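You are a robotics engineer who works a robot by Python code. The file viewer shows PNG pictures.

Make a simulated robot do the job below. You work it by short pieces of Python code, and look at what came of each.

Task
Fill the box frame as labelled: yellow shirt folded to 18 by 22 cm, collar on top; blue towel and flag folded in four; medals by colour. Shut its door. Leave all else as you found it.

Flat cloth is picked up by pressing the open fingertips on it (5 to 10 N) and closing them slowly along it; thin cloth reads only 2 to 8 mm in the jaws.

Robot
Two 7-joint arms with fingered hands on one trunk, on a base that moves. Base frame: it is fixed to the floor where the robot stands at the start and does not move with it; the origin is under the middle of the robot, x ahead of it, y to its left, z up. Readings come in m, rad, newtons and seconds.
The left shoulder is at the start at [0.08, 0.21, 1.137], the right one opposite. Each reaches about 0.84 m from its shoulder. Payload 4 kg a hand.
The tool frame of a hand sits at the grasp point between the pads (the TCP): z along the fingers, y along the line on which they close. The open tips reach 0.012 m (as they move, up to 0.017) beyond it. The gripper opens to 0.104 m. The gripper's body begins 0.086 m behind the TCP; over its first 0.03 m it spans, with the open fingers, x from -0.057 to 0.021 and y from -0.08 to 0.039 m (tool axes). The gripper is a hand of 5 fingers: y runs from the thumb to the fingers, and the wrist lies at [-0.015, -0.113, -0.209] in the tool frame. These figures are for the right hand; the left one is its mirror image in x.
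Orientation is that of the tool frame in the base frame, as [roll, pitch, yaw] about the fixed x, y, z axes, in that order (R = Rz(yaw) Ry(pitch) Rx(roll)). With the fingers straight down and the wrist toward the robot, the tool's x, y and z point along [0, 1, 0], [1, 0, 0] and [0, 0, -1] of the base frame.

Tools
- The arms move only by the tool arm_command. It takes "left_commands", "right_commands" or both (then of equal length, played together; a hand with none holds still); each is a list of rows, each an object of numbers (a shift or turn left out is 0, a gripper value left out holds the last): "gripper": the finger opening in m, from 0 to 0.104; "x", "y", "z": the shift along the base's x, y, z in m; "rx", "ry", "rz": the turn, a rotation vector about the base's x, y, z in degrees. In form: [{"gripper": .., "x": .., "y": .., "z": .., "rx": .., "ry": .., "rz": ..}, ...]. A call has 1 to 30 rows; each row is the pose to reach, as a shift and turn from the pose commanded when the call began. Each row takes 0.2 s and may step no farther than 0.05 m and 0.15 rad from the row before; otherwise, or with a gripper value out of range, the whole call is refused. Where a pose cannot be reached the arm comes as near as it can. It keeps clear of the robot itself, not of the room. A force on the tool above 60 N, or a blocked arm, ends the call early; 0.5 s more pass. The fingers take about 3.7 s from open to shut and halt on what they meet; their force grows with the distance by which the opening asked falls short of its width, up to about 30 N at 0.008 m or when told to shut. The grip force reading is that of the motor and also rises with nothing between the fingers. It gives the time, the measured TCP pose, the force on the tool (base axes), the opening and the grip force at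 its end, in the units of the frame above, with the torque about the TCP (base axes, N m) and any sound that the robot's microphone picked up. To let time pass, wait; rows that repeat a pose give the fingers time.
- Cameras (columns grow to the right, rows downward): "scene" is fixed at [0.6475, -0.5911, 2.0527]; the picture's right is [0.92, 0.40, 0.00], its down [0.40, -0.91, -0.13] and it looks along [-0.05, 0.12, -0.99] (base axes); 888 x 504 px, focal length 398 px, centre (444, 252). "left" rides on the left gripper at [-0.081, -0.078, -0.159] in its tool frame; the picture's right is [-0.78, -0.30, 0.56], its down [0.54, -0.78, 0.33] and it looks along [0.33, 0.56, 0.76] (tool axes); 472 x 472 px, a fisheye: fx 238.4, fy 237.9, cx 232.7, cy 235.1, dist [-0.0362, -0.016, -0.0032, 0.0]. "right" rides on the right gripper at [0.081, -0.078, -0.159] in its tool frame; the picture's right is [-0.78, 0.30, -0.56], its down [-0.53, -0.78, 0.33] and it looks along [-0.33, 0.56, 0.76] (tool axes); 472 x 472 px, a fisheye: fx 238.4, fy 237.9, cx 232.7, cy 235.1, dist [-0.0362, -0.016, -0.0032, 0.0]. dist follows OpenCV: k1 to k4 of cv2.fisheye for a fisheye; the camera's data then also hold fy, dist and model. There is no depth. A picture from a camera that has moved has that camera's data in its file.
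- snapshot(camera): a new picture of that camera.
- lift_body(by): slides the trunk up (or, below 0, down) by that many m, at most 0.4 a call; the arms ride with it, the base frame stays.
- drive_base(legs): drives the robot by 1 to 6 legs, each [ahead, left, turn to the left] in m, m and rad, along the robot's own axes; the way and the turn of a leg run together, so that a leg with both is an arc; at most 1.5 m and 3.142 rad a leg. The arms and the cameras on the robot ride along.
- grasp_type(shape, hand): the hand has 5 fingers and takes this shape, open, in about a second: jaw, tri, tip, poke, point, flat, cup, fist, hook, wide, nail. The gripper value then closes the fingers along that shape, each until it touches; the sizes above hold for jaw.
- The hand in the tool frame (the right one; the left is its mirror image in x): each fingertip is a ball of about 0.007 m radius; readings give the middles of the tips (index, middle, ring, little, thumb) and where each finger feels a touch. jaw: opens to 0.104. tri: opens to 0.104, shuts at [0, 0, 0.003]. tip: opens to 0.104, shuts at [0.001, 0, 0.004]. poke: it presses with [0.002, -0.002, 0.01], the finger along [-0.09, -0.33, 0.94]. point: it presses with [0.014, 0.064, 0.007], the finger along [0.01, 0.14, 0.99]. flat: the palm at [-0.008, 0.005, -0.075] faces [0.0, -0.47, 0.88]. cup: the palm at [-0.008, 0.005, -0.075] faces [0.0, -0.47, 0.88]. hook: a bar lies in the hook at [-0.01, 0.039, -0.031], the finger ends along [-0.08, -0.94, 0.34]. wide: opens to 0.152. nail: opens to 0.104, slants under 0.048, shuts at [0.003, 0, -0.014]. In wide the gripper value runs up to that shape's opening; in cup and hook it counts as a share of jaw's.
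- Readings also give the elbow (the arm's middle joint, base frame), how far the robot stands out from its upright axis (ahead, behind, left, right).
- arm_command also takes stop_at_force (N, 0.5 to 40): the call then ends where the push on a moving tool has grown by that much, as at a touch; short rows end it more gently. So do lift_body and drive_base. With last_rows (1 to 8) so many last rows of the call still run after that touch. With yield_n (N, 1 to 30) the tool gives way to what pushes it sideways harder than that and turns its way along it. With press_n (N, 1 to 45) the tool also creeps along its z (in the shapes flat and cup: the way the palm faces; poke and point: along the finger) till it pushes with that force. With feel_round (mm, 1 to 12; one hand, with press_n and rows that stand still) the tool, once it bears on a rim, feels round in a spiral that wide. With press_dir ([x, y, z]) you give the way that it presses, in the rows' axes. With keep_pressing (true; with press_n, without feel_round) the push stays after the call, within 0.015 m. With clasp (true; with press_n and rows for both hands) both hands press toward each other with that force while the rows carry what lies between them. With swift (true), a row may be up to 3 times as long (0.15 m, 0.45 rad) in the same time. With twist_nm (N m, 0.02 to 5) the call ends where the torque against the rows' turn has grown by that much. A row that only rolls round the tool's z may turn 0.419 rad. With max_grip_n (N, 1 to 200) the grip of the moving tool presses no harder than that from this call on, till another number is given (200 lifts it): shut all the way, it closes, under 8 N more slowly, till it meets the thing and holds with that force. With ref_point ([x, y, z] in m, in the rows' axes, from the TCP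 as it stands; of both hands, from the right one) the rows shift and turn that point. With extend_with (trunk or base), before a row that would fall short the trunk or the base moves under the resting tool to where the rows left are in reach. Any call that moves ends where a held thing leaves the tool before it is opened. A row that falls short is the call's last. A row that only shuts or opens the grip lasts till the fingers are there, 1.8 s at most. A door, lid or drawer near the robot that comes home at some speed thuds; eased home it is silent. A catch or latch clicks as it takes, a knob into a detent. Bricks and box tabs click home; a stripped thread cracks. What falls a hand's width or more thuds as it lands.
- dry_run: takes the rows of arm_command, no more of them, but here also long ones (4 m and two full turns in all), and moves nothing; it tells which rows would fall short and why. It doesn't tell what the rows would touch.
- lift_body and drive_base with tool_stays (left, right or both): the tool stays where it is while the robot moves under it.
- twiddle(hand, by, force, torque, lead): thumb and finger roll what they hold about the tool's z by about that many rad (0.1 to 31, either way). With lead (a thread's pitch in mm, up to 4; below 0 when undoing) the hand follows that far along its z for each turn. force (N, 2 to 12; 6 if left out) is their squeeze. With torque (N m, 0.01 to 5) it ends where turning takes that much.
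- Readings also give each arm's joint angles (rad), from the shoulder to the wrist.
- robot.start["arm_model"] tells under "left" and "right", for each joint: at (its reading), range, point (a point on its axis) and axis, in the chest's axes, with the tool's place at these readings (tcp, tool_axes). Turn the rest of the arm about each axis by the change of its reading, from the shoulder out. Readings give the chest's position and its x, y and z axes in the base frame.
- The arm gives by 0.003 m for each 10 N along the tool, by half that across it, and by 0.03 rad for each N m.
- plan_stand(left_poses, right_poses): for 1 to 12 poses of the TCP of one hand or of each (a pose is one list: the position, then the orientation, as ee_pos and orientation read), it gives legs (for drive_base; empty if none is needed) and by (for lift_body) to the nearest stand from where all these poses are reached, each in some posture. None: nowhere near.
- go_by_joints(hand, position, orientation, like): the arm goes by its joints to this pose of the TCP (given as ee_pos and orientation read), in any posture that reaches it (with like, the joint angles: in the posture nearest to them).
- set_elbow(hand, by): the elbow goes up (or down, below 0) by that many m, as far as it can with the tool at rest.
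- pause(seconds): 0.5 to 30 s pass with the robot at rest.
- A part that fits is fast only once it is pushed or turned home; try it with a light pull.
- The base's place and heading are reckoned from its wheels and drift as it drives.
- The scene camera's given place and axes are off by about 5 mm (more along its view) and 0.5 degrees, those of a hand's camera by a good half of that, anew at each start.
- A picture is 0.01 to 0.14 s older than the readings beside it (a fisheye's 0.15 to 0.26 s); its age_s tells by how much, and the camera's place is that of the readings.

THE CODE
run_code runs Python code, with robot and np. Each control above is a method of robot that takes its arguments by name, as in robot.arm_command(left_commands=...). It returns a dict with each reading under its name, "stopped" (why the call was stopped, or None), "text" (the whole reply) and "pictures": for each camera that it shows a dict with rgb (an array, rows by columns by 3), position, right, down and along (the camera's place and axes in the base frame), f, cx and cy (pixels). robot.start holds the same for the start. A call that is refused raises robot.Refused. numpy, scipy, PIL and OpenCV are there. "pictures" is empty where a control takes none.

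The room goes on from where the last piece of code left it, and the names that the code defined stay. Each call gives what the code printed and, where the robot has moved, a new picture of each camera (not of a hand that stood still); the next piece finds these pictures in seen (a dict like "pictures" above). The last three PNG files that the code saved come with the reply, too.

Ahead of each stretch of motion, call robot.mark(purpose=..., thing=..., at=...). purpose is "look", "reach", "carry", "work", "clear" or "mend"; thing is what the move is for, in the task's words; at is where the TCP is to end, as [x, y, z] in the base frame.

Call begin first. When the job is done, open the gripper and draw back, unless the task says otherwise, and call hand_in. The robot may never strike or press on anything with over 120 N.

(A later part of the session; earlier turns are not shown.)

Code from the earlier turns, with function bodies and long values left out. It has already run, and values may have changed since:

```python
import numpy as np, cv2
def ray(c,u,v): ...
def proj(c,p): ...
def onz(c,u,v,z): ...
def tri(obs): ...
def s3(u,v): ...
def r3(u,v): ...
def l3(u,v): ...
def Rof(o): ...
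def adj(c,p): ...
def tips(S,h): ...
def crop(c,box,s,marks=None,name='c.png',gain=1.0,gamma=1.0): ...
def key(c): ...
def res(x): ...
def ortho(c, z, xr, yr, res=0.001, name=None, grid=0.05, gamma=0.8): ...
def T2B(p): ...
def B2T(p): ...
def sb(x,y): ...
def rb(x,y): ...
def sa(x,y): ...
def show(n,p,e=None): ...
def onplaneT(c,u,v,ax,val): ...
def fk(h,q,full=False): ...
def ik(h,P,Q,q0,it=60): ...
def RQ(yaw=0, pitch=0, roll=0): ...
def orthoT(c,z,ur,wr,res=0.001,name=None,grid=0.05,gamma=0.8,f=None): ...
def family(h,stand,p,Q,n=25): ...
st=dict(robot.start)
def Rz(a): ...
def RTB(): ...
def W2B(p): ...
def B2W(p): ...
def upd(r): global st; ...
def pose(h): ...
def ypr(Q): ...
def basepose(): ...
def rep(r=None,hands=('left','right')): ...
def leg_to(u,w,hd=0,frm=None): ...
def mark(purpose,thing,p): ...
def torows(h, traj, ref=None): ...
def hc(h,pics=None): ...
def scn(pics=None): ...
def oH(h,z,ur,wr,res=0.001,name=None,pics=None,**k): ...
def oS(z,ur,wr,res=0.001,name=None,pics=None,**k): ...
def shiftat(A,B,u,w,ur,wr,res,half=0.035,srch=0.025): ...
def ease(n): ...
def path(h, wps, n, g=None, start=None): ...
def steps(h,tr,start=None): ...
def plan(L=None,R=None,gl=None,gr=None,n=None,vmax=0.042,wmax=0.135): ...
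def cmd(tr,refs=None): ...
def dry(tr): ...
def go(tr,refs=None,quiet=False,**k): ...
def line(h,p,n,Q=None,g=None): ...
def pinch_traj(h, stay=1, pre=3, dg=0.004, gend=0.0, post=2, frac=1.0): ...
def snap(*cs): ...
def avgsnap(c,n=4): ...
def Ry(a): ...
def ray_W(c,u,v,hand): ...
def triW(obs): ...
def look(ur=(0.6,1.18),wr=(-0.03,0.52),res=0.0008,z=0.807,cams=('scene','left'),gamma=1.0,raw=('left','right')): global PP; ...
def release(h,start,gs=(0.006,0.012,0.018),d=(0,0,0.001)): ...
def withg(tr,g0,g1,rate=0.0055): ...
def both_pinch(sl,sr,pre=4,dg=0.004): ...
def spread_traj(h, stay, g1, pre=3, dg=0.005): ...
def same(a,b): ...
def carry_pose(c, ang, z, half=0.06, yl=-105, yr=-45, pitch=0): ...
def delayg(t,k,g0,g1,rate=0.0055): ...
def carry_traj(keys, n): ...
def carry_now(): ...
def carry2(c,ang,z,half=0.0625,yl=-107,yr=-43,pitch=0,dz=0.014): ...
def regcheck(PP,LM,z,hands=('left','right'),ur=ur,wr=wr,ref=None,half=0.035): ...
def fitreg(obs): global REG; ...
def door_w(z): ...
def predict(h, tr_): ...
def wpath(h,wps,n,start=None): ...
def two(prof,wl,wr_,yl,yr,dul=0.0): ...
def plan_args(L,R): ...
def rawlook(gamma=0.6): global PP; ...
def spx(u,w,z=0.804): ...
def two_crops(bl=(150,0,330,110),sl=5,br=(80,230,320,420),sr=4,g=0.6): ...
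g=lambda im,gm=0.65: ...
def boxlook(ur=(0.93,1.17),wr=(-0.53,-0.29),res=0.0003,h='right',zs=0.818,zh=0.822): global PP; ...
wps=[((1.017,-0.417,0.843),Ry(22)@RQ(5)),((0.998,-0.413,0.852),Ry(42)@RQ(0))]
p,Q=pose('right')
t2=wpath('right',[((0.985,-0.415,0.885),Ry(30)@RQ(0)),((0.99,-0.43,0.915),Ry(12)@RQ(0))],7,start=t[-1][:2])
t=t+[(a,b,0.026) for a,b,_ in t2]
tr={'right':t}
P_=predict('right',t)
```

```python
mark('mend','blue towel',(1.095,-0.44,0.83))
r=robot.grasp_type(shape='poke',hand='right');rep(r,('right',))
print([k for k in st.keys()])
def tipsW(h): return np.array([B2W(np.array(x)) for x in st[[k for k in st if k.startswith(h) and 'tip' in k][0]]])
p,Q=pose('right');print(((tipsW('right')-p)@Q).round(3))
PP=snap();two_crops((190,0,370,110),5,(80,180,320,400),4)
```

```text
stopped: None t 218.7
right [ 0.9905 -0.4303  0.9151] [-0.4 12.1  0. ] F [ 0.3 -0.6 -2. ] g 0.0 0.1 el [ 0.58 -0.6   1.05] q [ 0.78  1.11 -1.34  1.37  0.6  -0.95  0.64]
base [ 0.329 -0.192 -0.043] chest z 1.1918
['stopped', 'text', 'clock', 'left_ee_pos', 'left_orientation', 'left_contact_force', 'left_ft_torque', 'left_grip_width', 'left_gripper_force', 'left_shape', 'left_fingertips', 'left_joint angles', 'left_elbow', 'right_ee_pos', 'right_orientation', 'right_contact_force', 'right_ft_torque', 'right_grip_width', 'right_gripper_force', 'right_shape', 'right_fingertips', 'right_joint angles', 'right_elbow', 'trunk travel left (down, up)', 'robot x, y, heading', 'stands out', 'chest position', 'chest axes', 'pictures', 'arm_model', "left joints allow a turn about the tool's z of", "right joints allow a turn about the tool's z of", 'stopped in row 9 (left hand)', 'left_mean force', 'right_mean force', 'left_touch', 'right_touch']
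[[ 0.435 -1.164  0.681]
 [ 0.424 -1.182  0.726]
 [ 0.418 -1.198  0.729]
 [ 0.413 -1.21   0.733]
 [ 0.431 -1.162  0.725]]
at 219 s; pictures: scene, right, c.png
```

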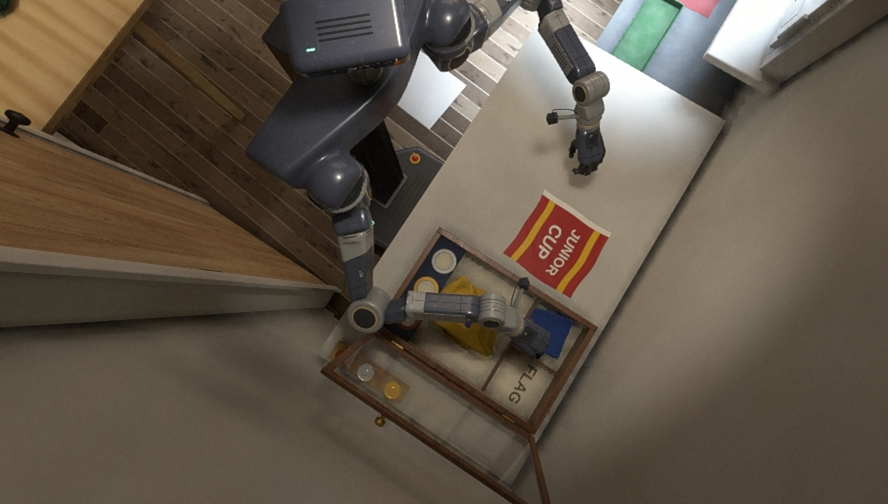

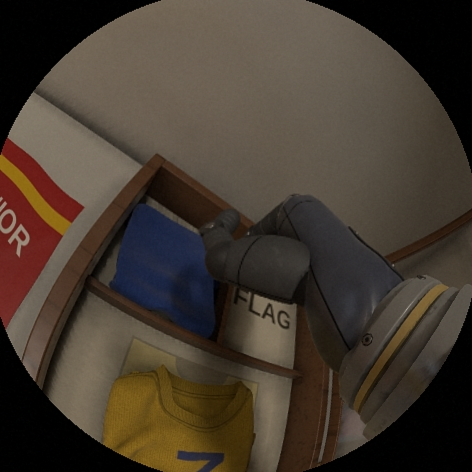

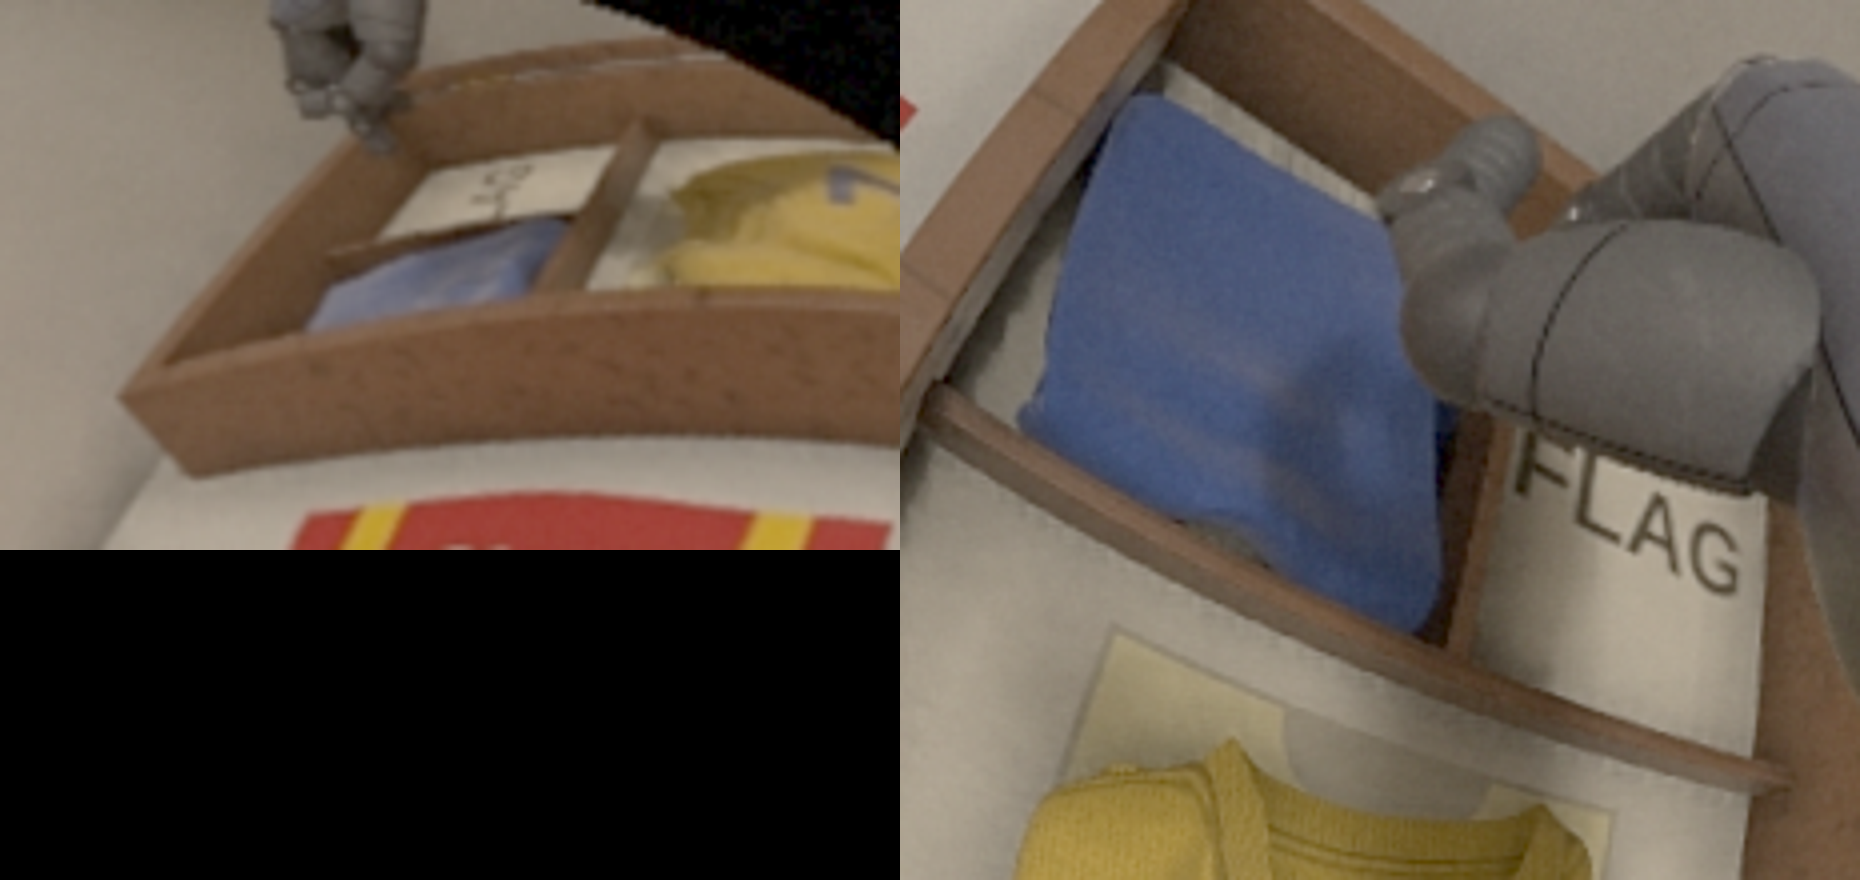

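```python
print(st['right_fingertips'])
cl=hc('left',PP);cr=hc('right',PP);p,Q=pose('right')
crop(PP['left'],(235,0,285,40),20,None,'c.png',gamma=0.6)
# outline points of the hand as seen by the left camera, put on the plane w = TCP w
for nm,(x,y) in {'tip':(385,152),'joint front':(287,85),'joint low':(305,118),'knuckle':(270,20),'thumb back':(425,50),'thumb low':(400,100)}.items():
    o,d=ray_W(cl,190+x/5-.5,y/5-.5,True);P_=o+d*(p[1]+0.005-o[1])/d[1];print(nm,(P_-p).round(3),((P_-p)@Q).round(3))
```

```text
[[0.0001, 0.0072, 0.0047], [-0.0098, -0.0031, -0.0434], [-0.0251, -0.0065, -0.0494], [-0.0371, -0.0091, -0.0559], [0.0105, 0.0006, -0.0376]]
tip [ 0.023  0.005 -0.006] [0.005 0.021 0.011]
joint front [0.043 0.005 0.046] [ 0.005  0.051 -0.036]
joint low [0.047 0.005 0.025] [ 0.005  0.051 -0.014]
knuckle [0.024 0.005 0.085] [ 0.005  0.042 -0.078]
thumb back [-0.03   0.005  0.044] [ 0.005 -0.02  -0.05 ]
thumb low [-0.002  0.005  0.02 ] [ 0.005  0.002 -0.02 ]
at 219 s; pictures: c.png
```

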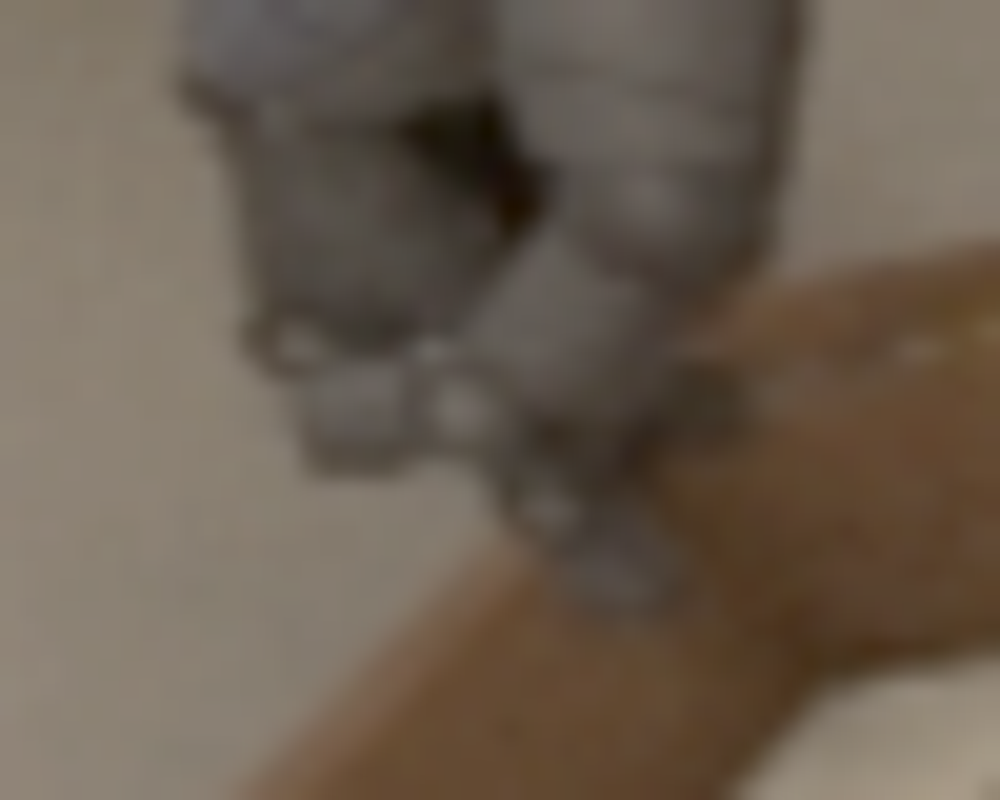

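```python
def chk(tr,every=3):
    print(robot.dry_run(**cmd(tr))['text'].split('\n')[0])
    for h,t in tr.items():
        P_=predict(h,t);E=np.array([x[0] for x in P_]);Wr=np.array([x[1] for x in P_])
        print(h,len(t),'elbow z min %.3f'%E[:,2].min(),'elbow w',E[:,1].min().round(3),E[:,1].max().round(3),'end',E[-1].round(2),'wrist end',Wr[-1].round(2),'err %.4f'%max(x[2] for x in P_))
Qk=Ry(24)@RQ(0)
tr=plan(R=[((1.06,-0.434,0.89),Ry(20)@RQ(0)),((1.085,-0.436,0.85),Qk),((1.0875,-0.436,0.826),Qk)],vmax=0.022)
chk(tr)
mark('mend','blue towel',(1.0875,-0.436,0.824))
r=go(tr)
p,Q=pose('right')
mark('mend','blue towel',(1.058,-0.449,0.824))
t=[(p,Q,None)]*4+line('right',(1.058,-0.449,p[2]),6)
r=go({'right':t},press_n=4,press_dir=[0,0,-1])
boxlook()
two_crops((190,0,370,110),5,(80,160,320,380),4)
```

```text
every row is in reach
right 9 elbow z min 1.026 elbow w -0.597 -0.537 end [ 0.62 -0.54  1.03] wrist end [ 0.9  -0.45  0.97] err 0.0000
stopped: None t 221.0
  > right joints allow a turn about the tool's z of: [1.396, 0.0]
right [ 1.0868 -0.4355  0.8257] [ 0.4 24.   0.1] F [ 1.1 -0.2  2. ] g 0.0 0.0 el [ 0.61 -0.54  1.02] q [ 0.52  0.99 -1.26  0.79  0.35 -0.37  0.68]
base [ 0.329 -0.192 -0.043] chest z 1.1913
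stopped: None t 223.5
  > right joints allow a turn about the tool's z of: [1.745, -0.175]
right [ 1.0583 -0.4489  0.822 ] [ 0.4 24.   0.1] F [ 4.2 -0.1  2.8] g 0.0 0.0 el [ 0.58 -0.56  1.  ] q [ 0.64  0.92 -1.27  0.95  0.3  -0.41  0.66]
base [ 0.329 -0.192 -0.043] chest z 1.1913
at 224 s; pictures: scene, right, o.png, c.png
```

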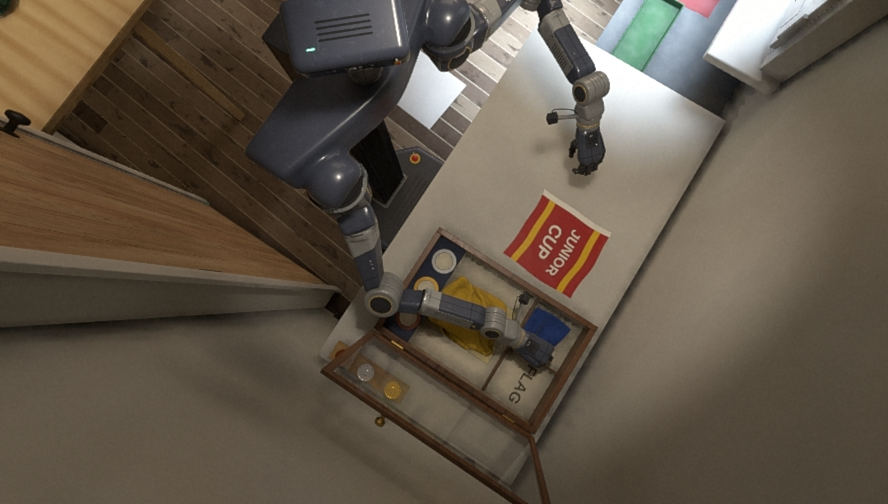

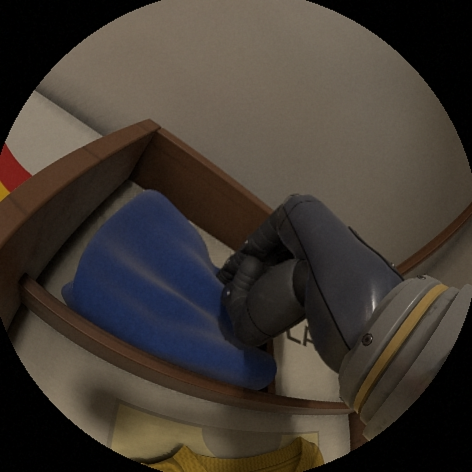

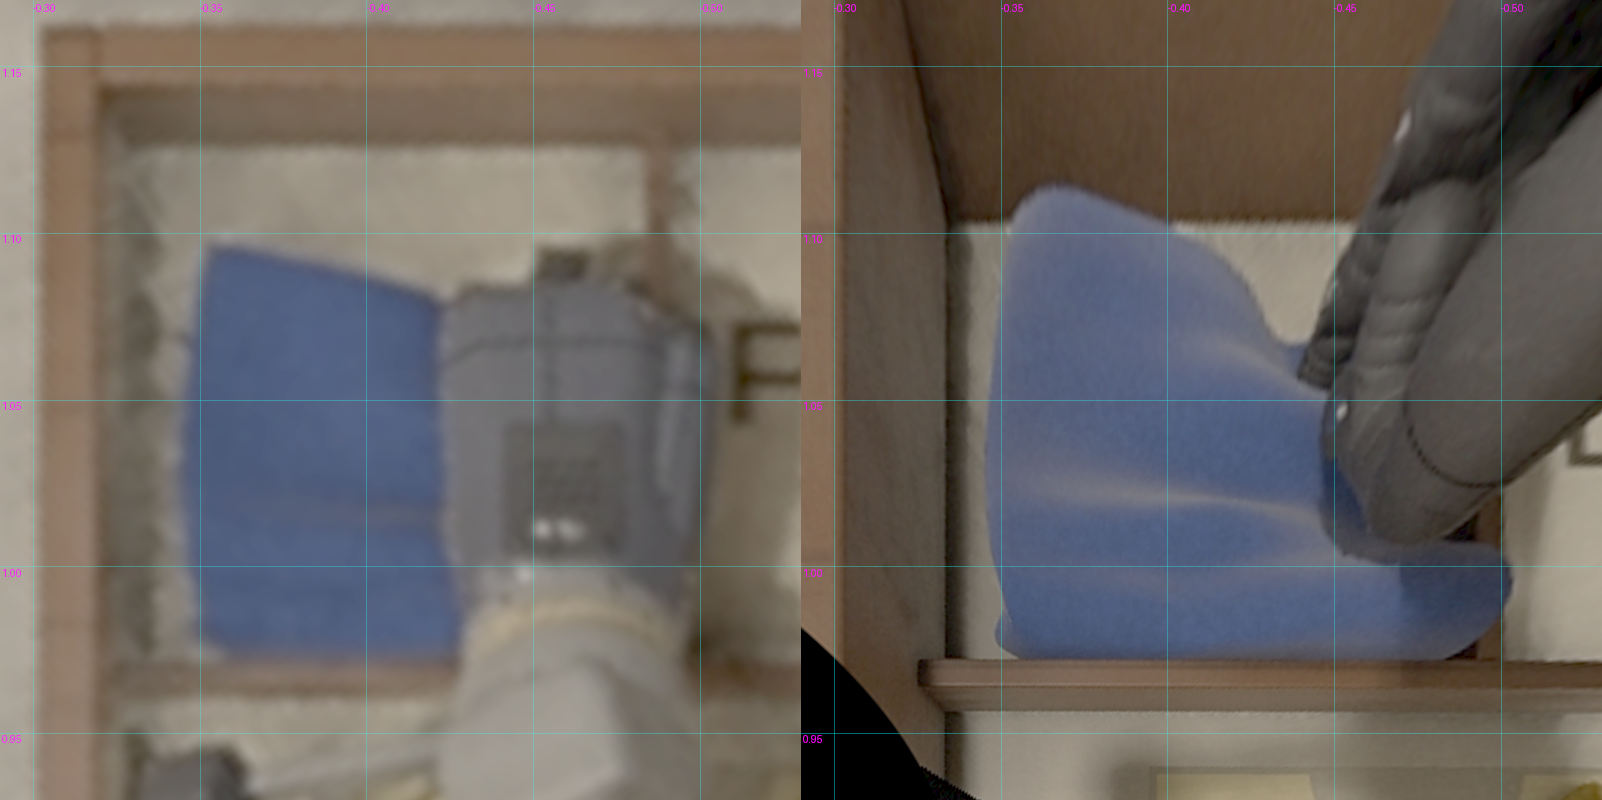

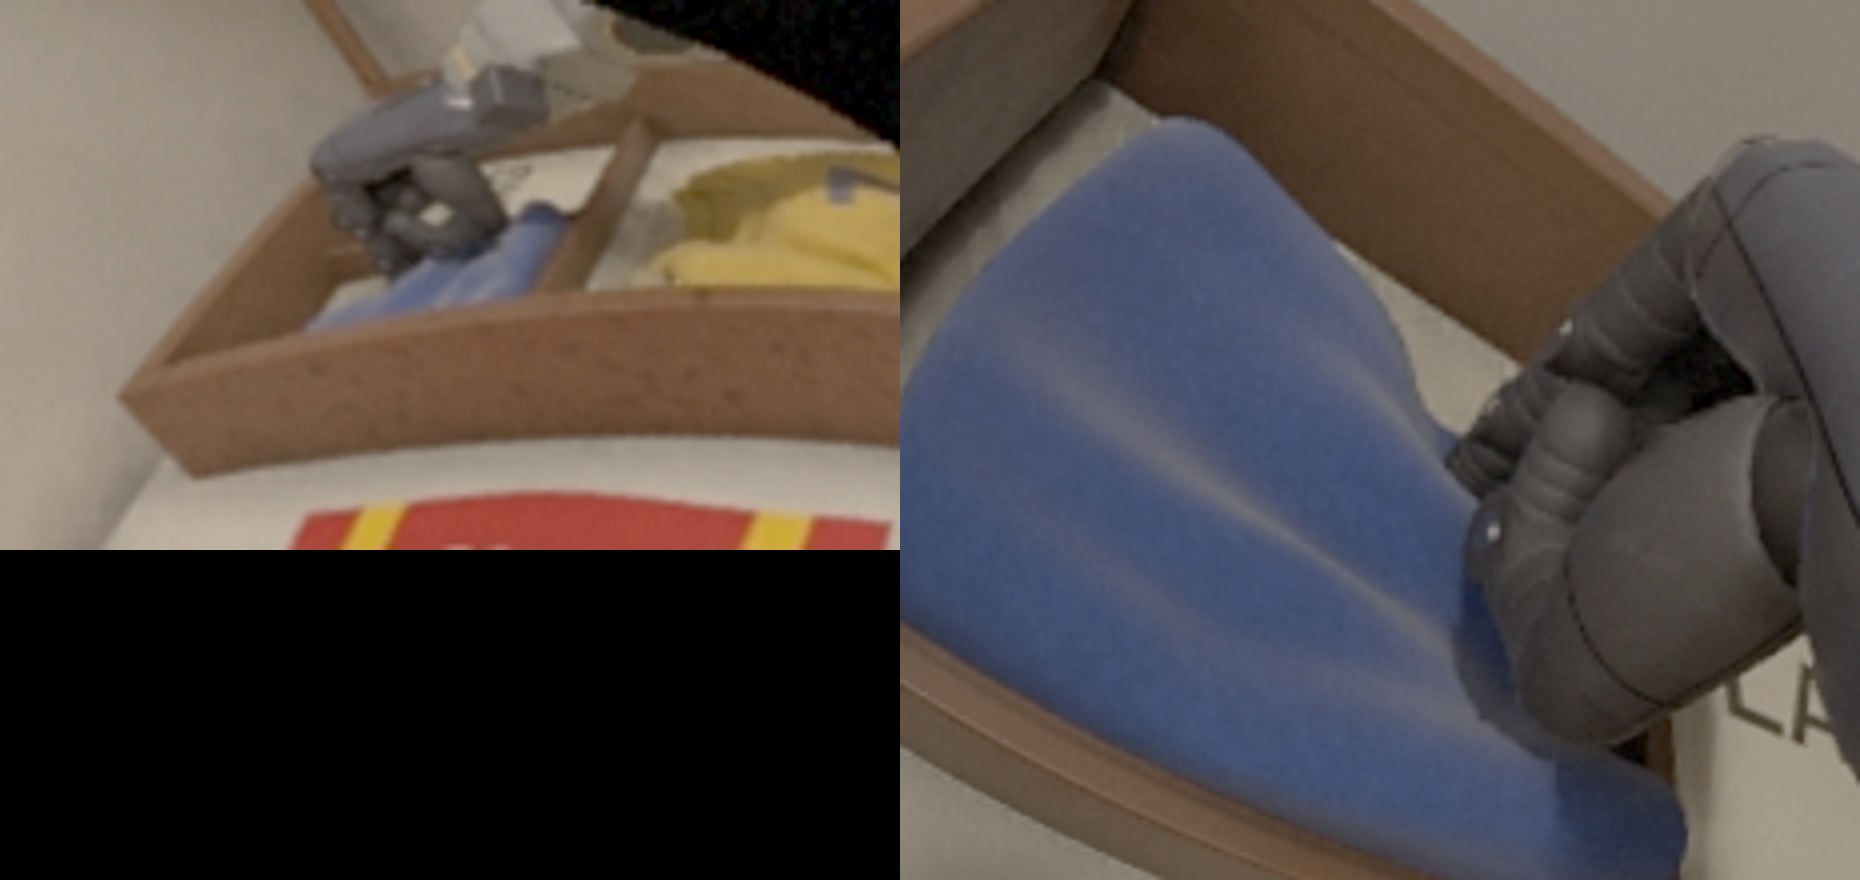

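```python
tr=plan(R=[((1.052,-0.449,0.845),Ry(20)@RQ(0)),((1.03,-0.449,0.862),Ry(12)@RQ(0))],vmax=0.014,wmax=0.07)
chk(tr)
mark('mend','blue towel',(1.03,-0.449,0.862))
r=go(tr)
boxlook()
two_crops((190,0,370,110),5,(80,160,320,380),4)
```

```text
every row is in reach
right 5 elbow z min 1.015 elbow w -0.58 -0.56 end [ 0.6  -0.58  1.05] wrist end [ 0.88 -0.46  1.04] err 0.0000
stopped: None t 225.2
  > right joints allow a turn about the tool's z of: [1.745, -1.222]
right [ 1.0292 -0.4491  0.8608] [-0.3 12.  -0. ] F [ 1.8 -1.6 -1.6] g 0.0 0.2 el [ 0.6  -0.58  1.04] q [ 0.69  1.08 -1.34  1.09  0.63 -0.74  0.54]
base [ 0.329 -0.192 -0.043] chest z 1.1921
at 225 s; pictures: scene, right, o.png, c.png
```

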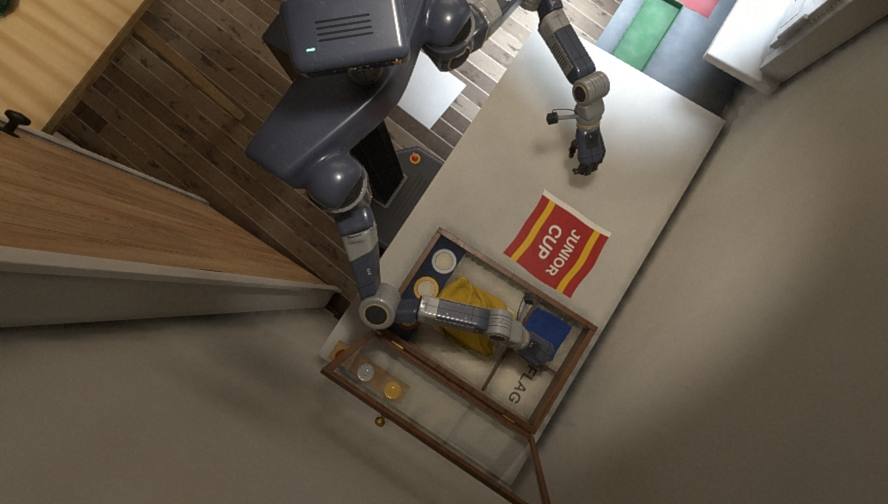

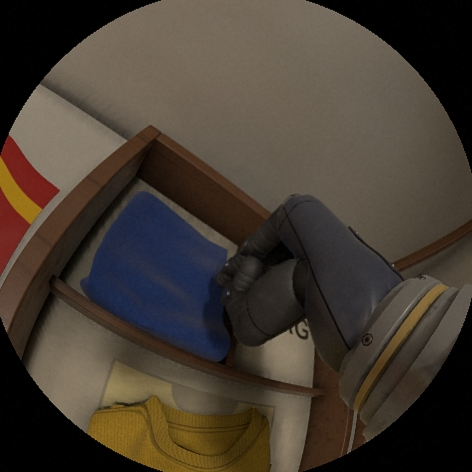

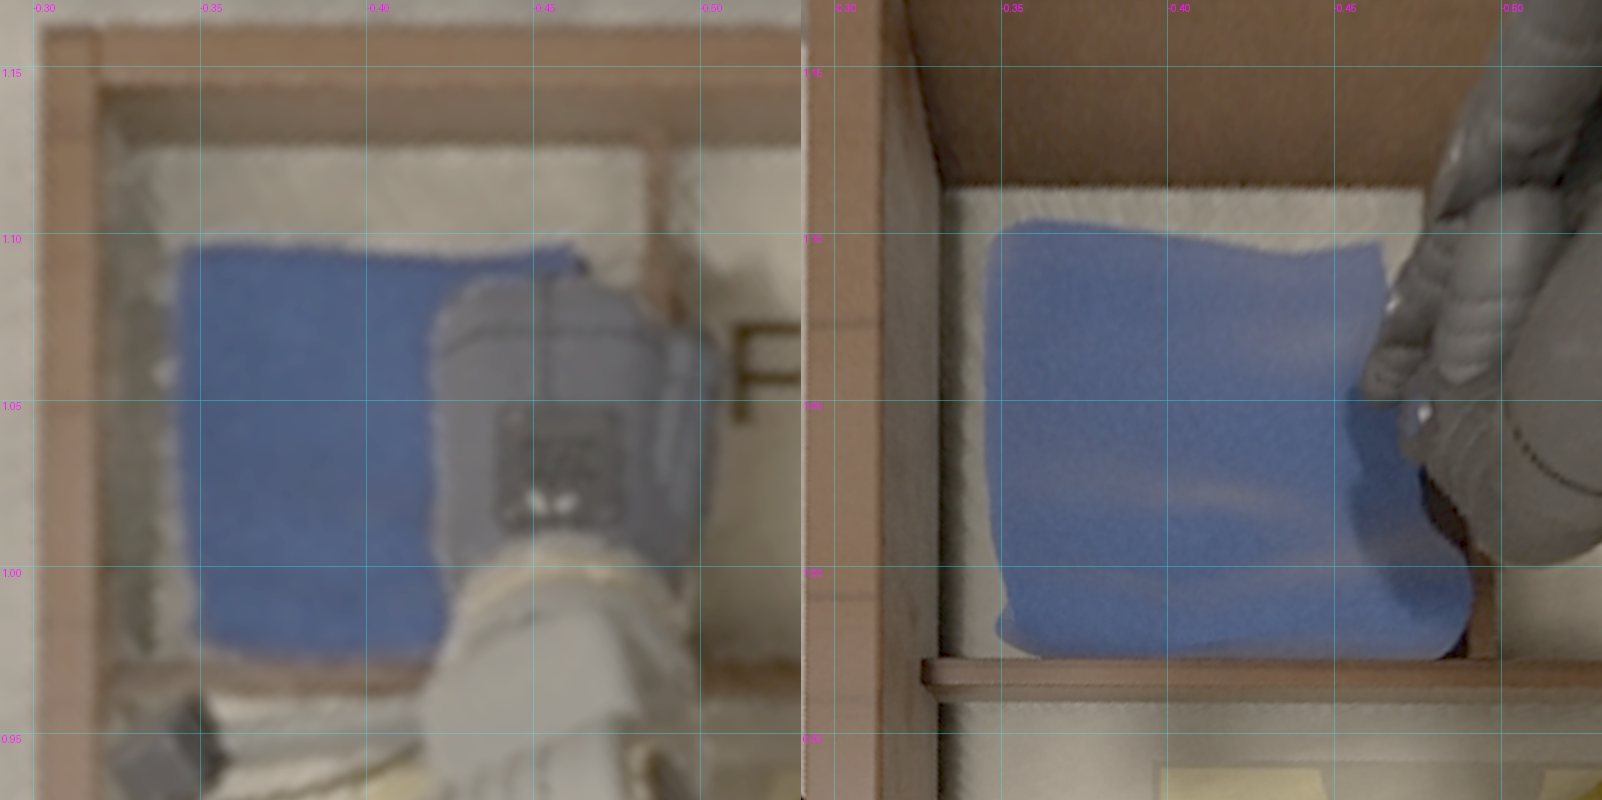

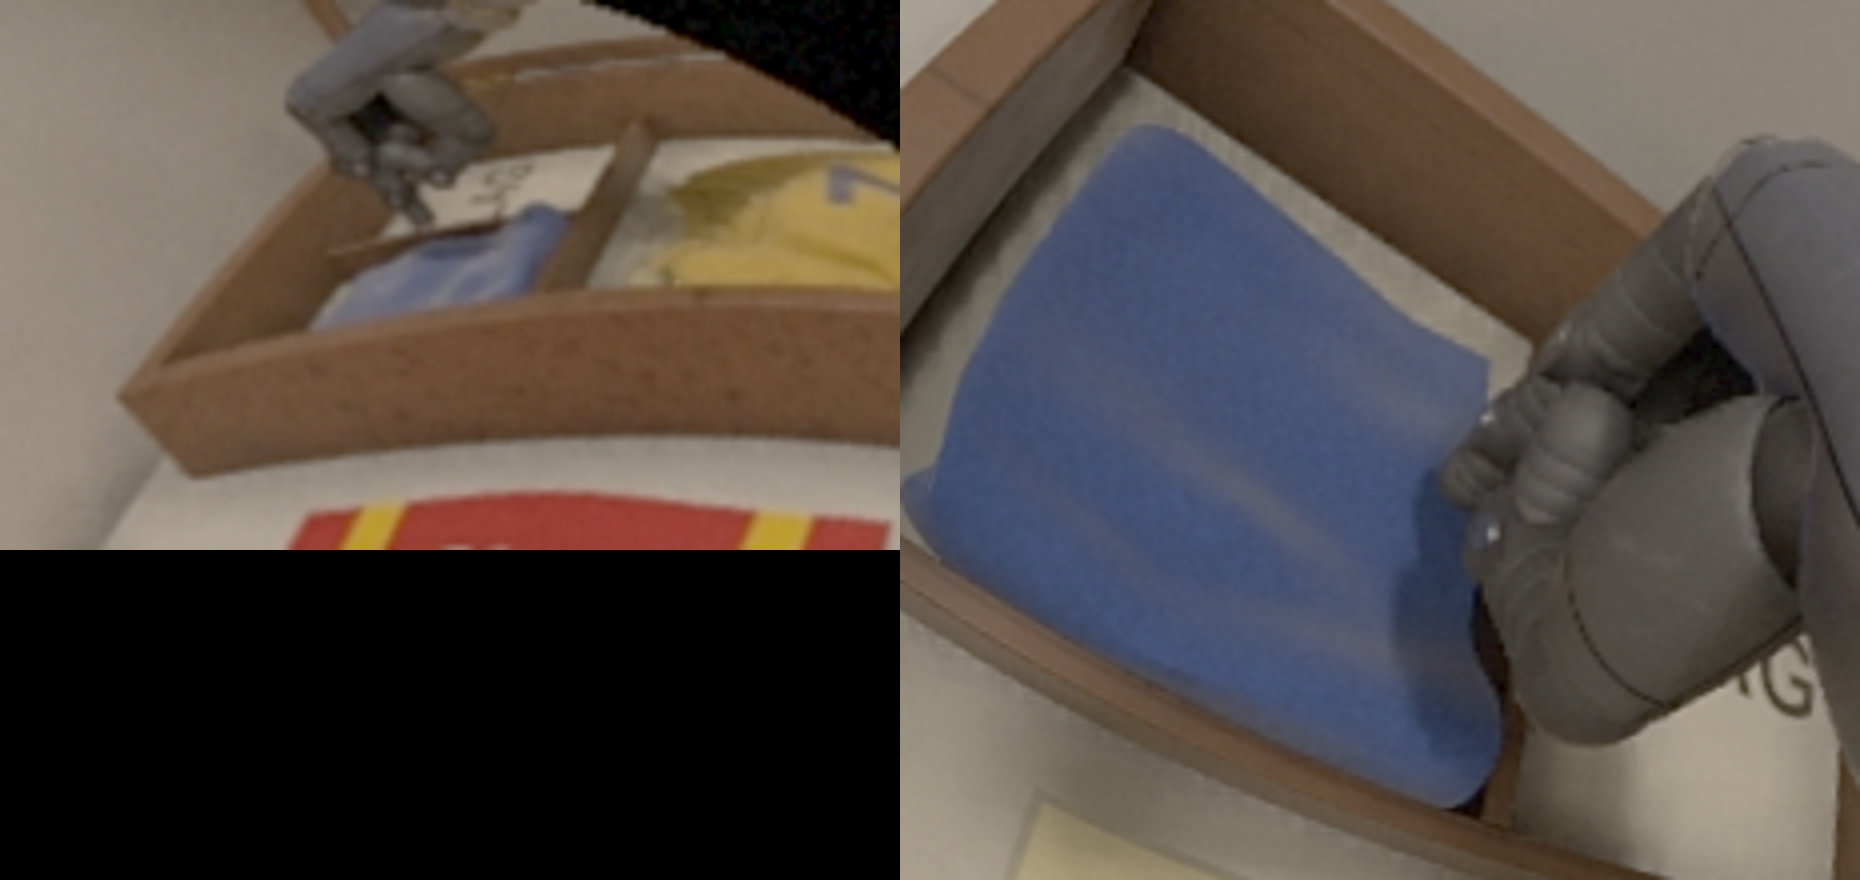

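```python
tr=plan(R=[((1.028,-0.436,0.845),Ry(15)@RQ(0)),((1.028,-0.432,0.828),Ry(16)@RQ(0))],vmax=0.014,wmax=0.07)
mark('mend','blue towel',(1.078,-0.43,0.826))
r=go(tr,quiet=True)
p,Q=pose('right')
t=[(p,Q,None)]*4+line('right',(1.078,-0.43,p[2]),8,Ry(22)@RQ(0))
chk({'right':t})
r=go({'right':t},press_n=5,press_dir=[0,0,-1])
boxlook()
two_crops((190,0,370,110),5,(80,160,320,400),4)
```

```text
every row is in reach
right 12 elbow z min 1.020 elbow w -0.566 -0.54 end [ 0.61 -0.54  1.03] wrist end [ 0.89 -0.45  0.98] err 0.0002
stopped: None t 229.6
  > right joints allow a turn about the tool's z of: [1.396, -0.175]
right [ 1.0779 -0.4288  0.8239] [ 0.2 22.2 -0.2] F [-1.2 -1.8  4.8] g 0.0 0.0 el [ 0.61 -0.54  1.02] q [ 0.52  0.98 -1.26  0.83  0.35 -0.43  0.68]
base [ 0.329 -0.192 -0.043] chest z 1.1921
at 230 s; pictures: scene, right, o.png, c.png
```

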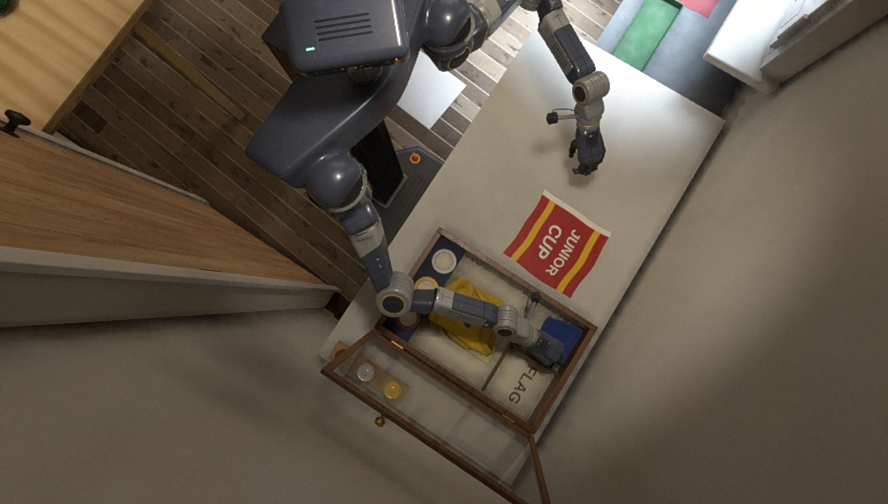

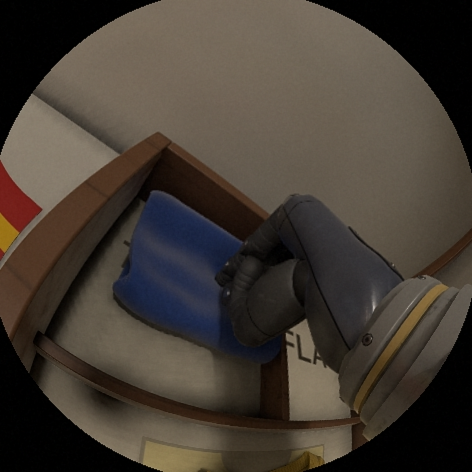

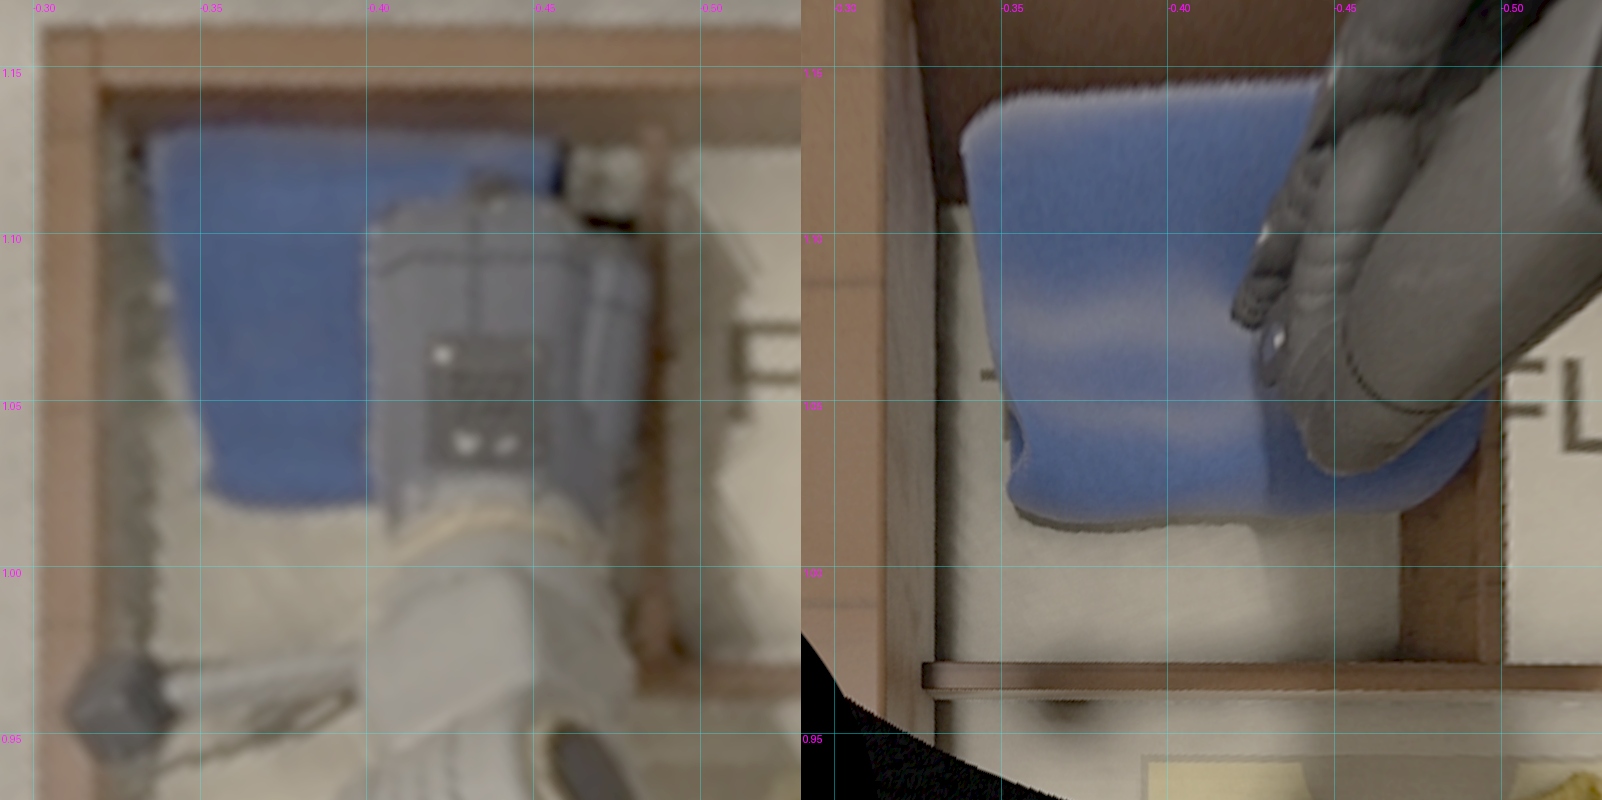

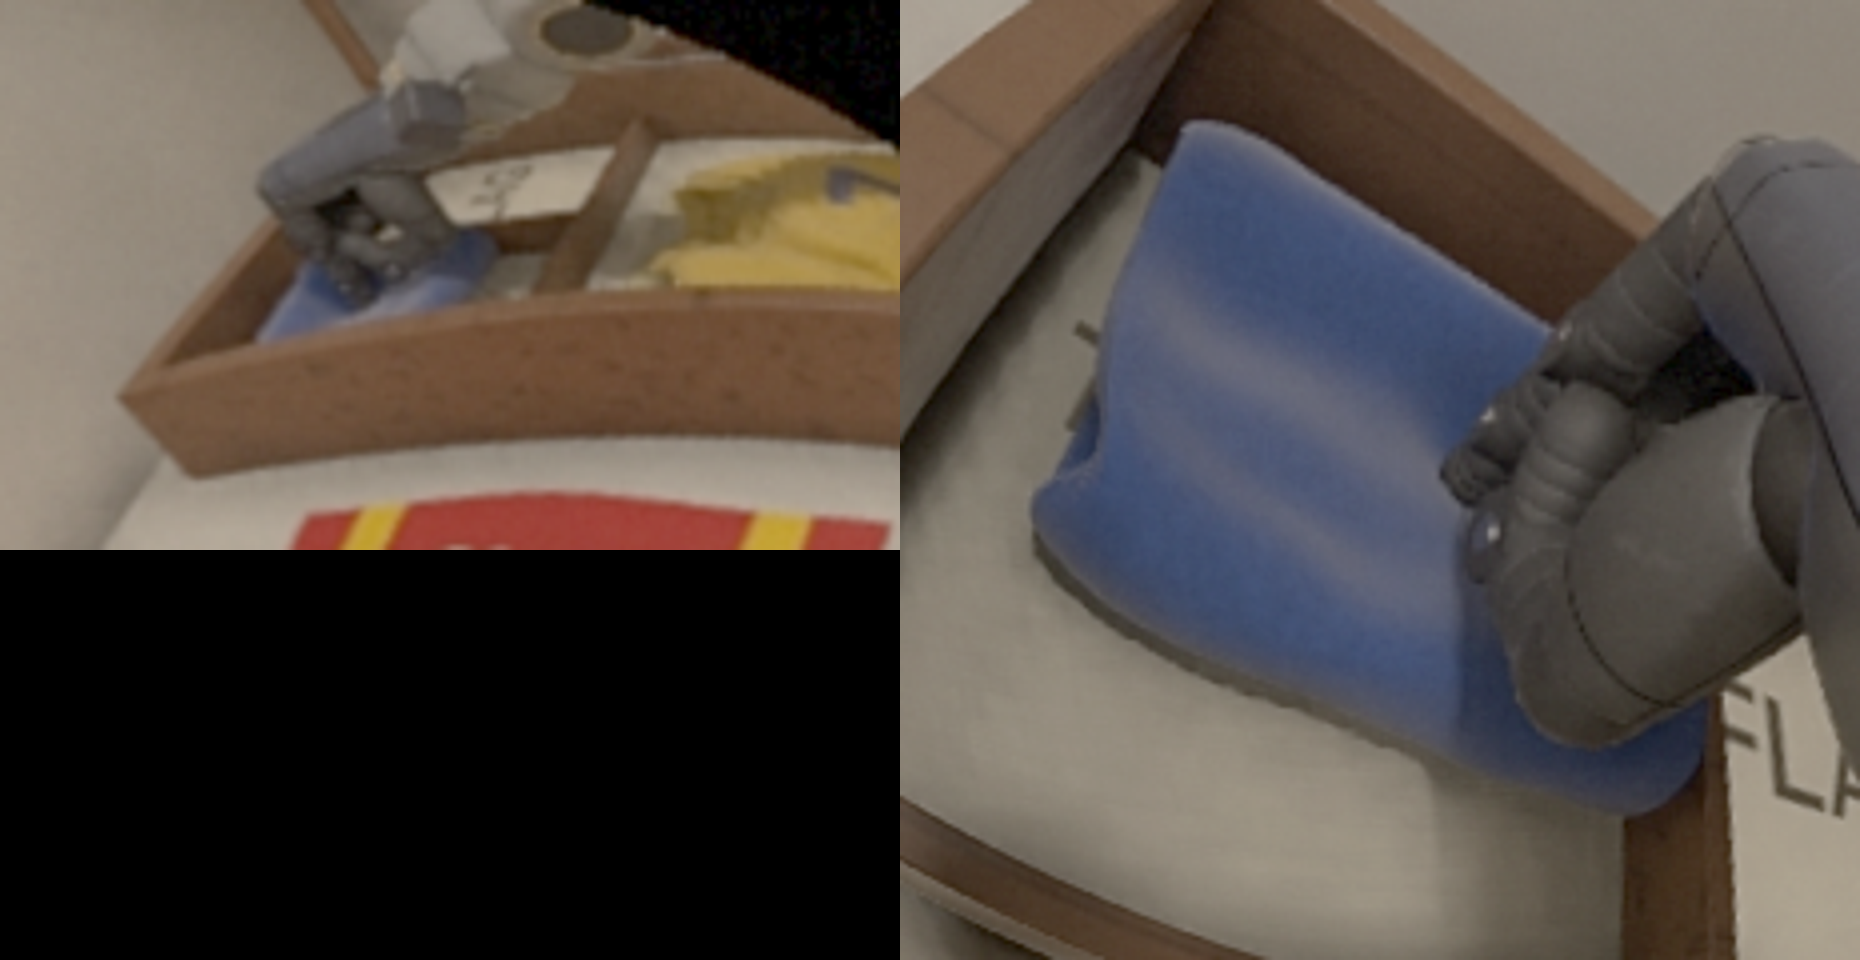

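```python
tr=plan(R=[((1.068,-0.43,0.848),Ry(20)@RQ(0)),((1.02,-0.445,0.905),Ry(10)@RQ(0))],vmax=0.02,wmax=0.07)
chk(tr)
mark('clear','blue towel',(1.02,-0.445,0.905))
r=go(tr)
boxlook()
two_crops((190,0,370,110),5,(80,160,320,380),4)
```

```text
every row is in reach
right 7 elbow z min 1.026 elbow w -0.588 -0.542 end [ 0.6  -0.59  1.06] wrist end [ 0.87 -0.46  1.09] err 0.0000
stopped: None t 231.7
  > right joints allow a turn about the tool's z of: [1.745, -1.396]
right [ 1.0204 -0.446   0.9022] [-0.1  9.8  0.3] F [ 0.6 -1.5 -1.2] g 0.0 0.0 el [ 0.6  -0.59  1.06] q [ 0.7   1.14 -1.29  1.17  0.7  -0.89  0.51]
base [ 0.329 -0.192 -0.043] chest z 1.1917
at 232 s; pictures: scene, right, o.png, c.png
```

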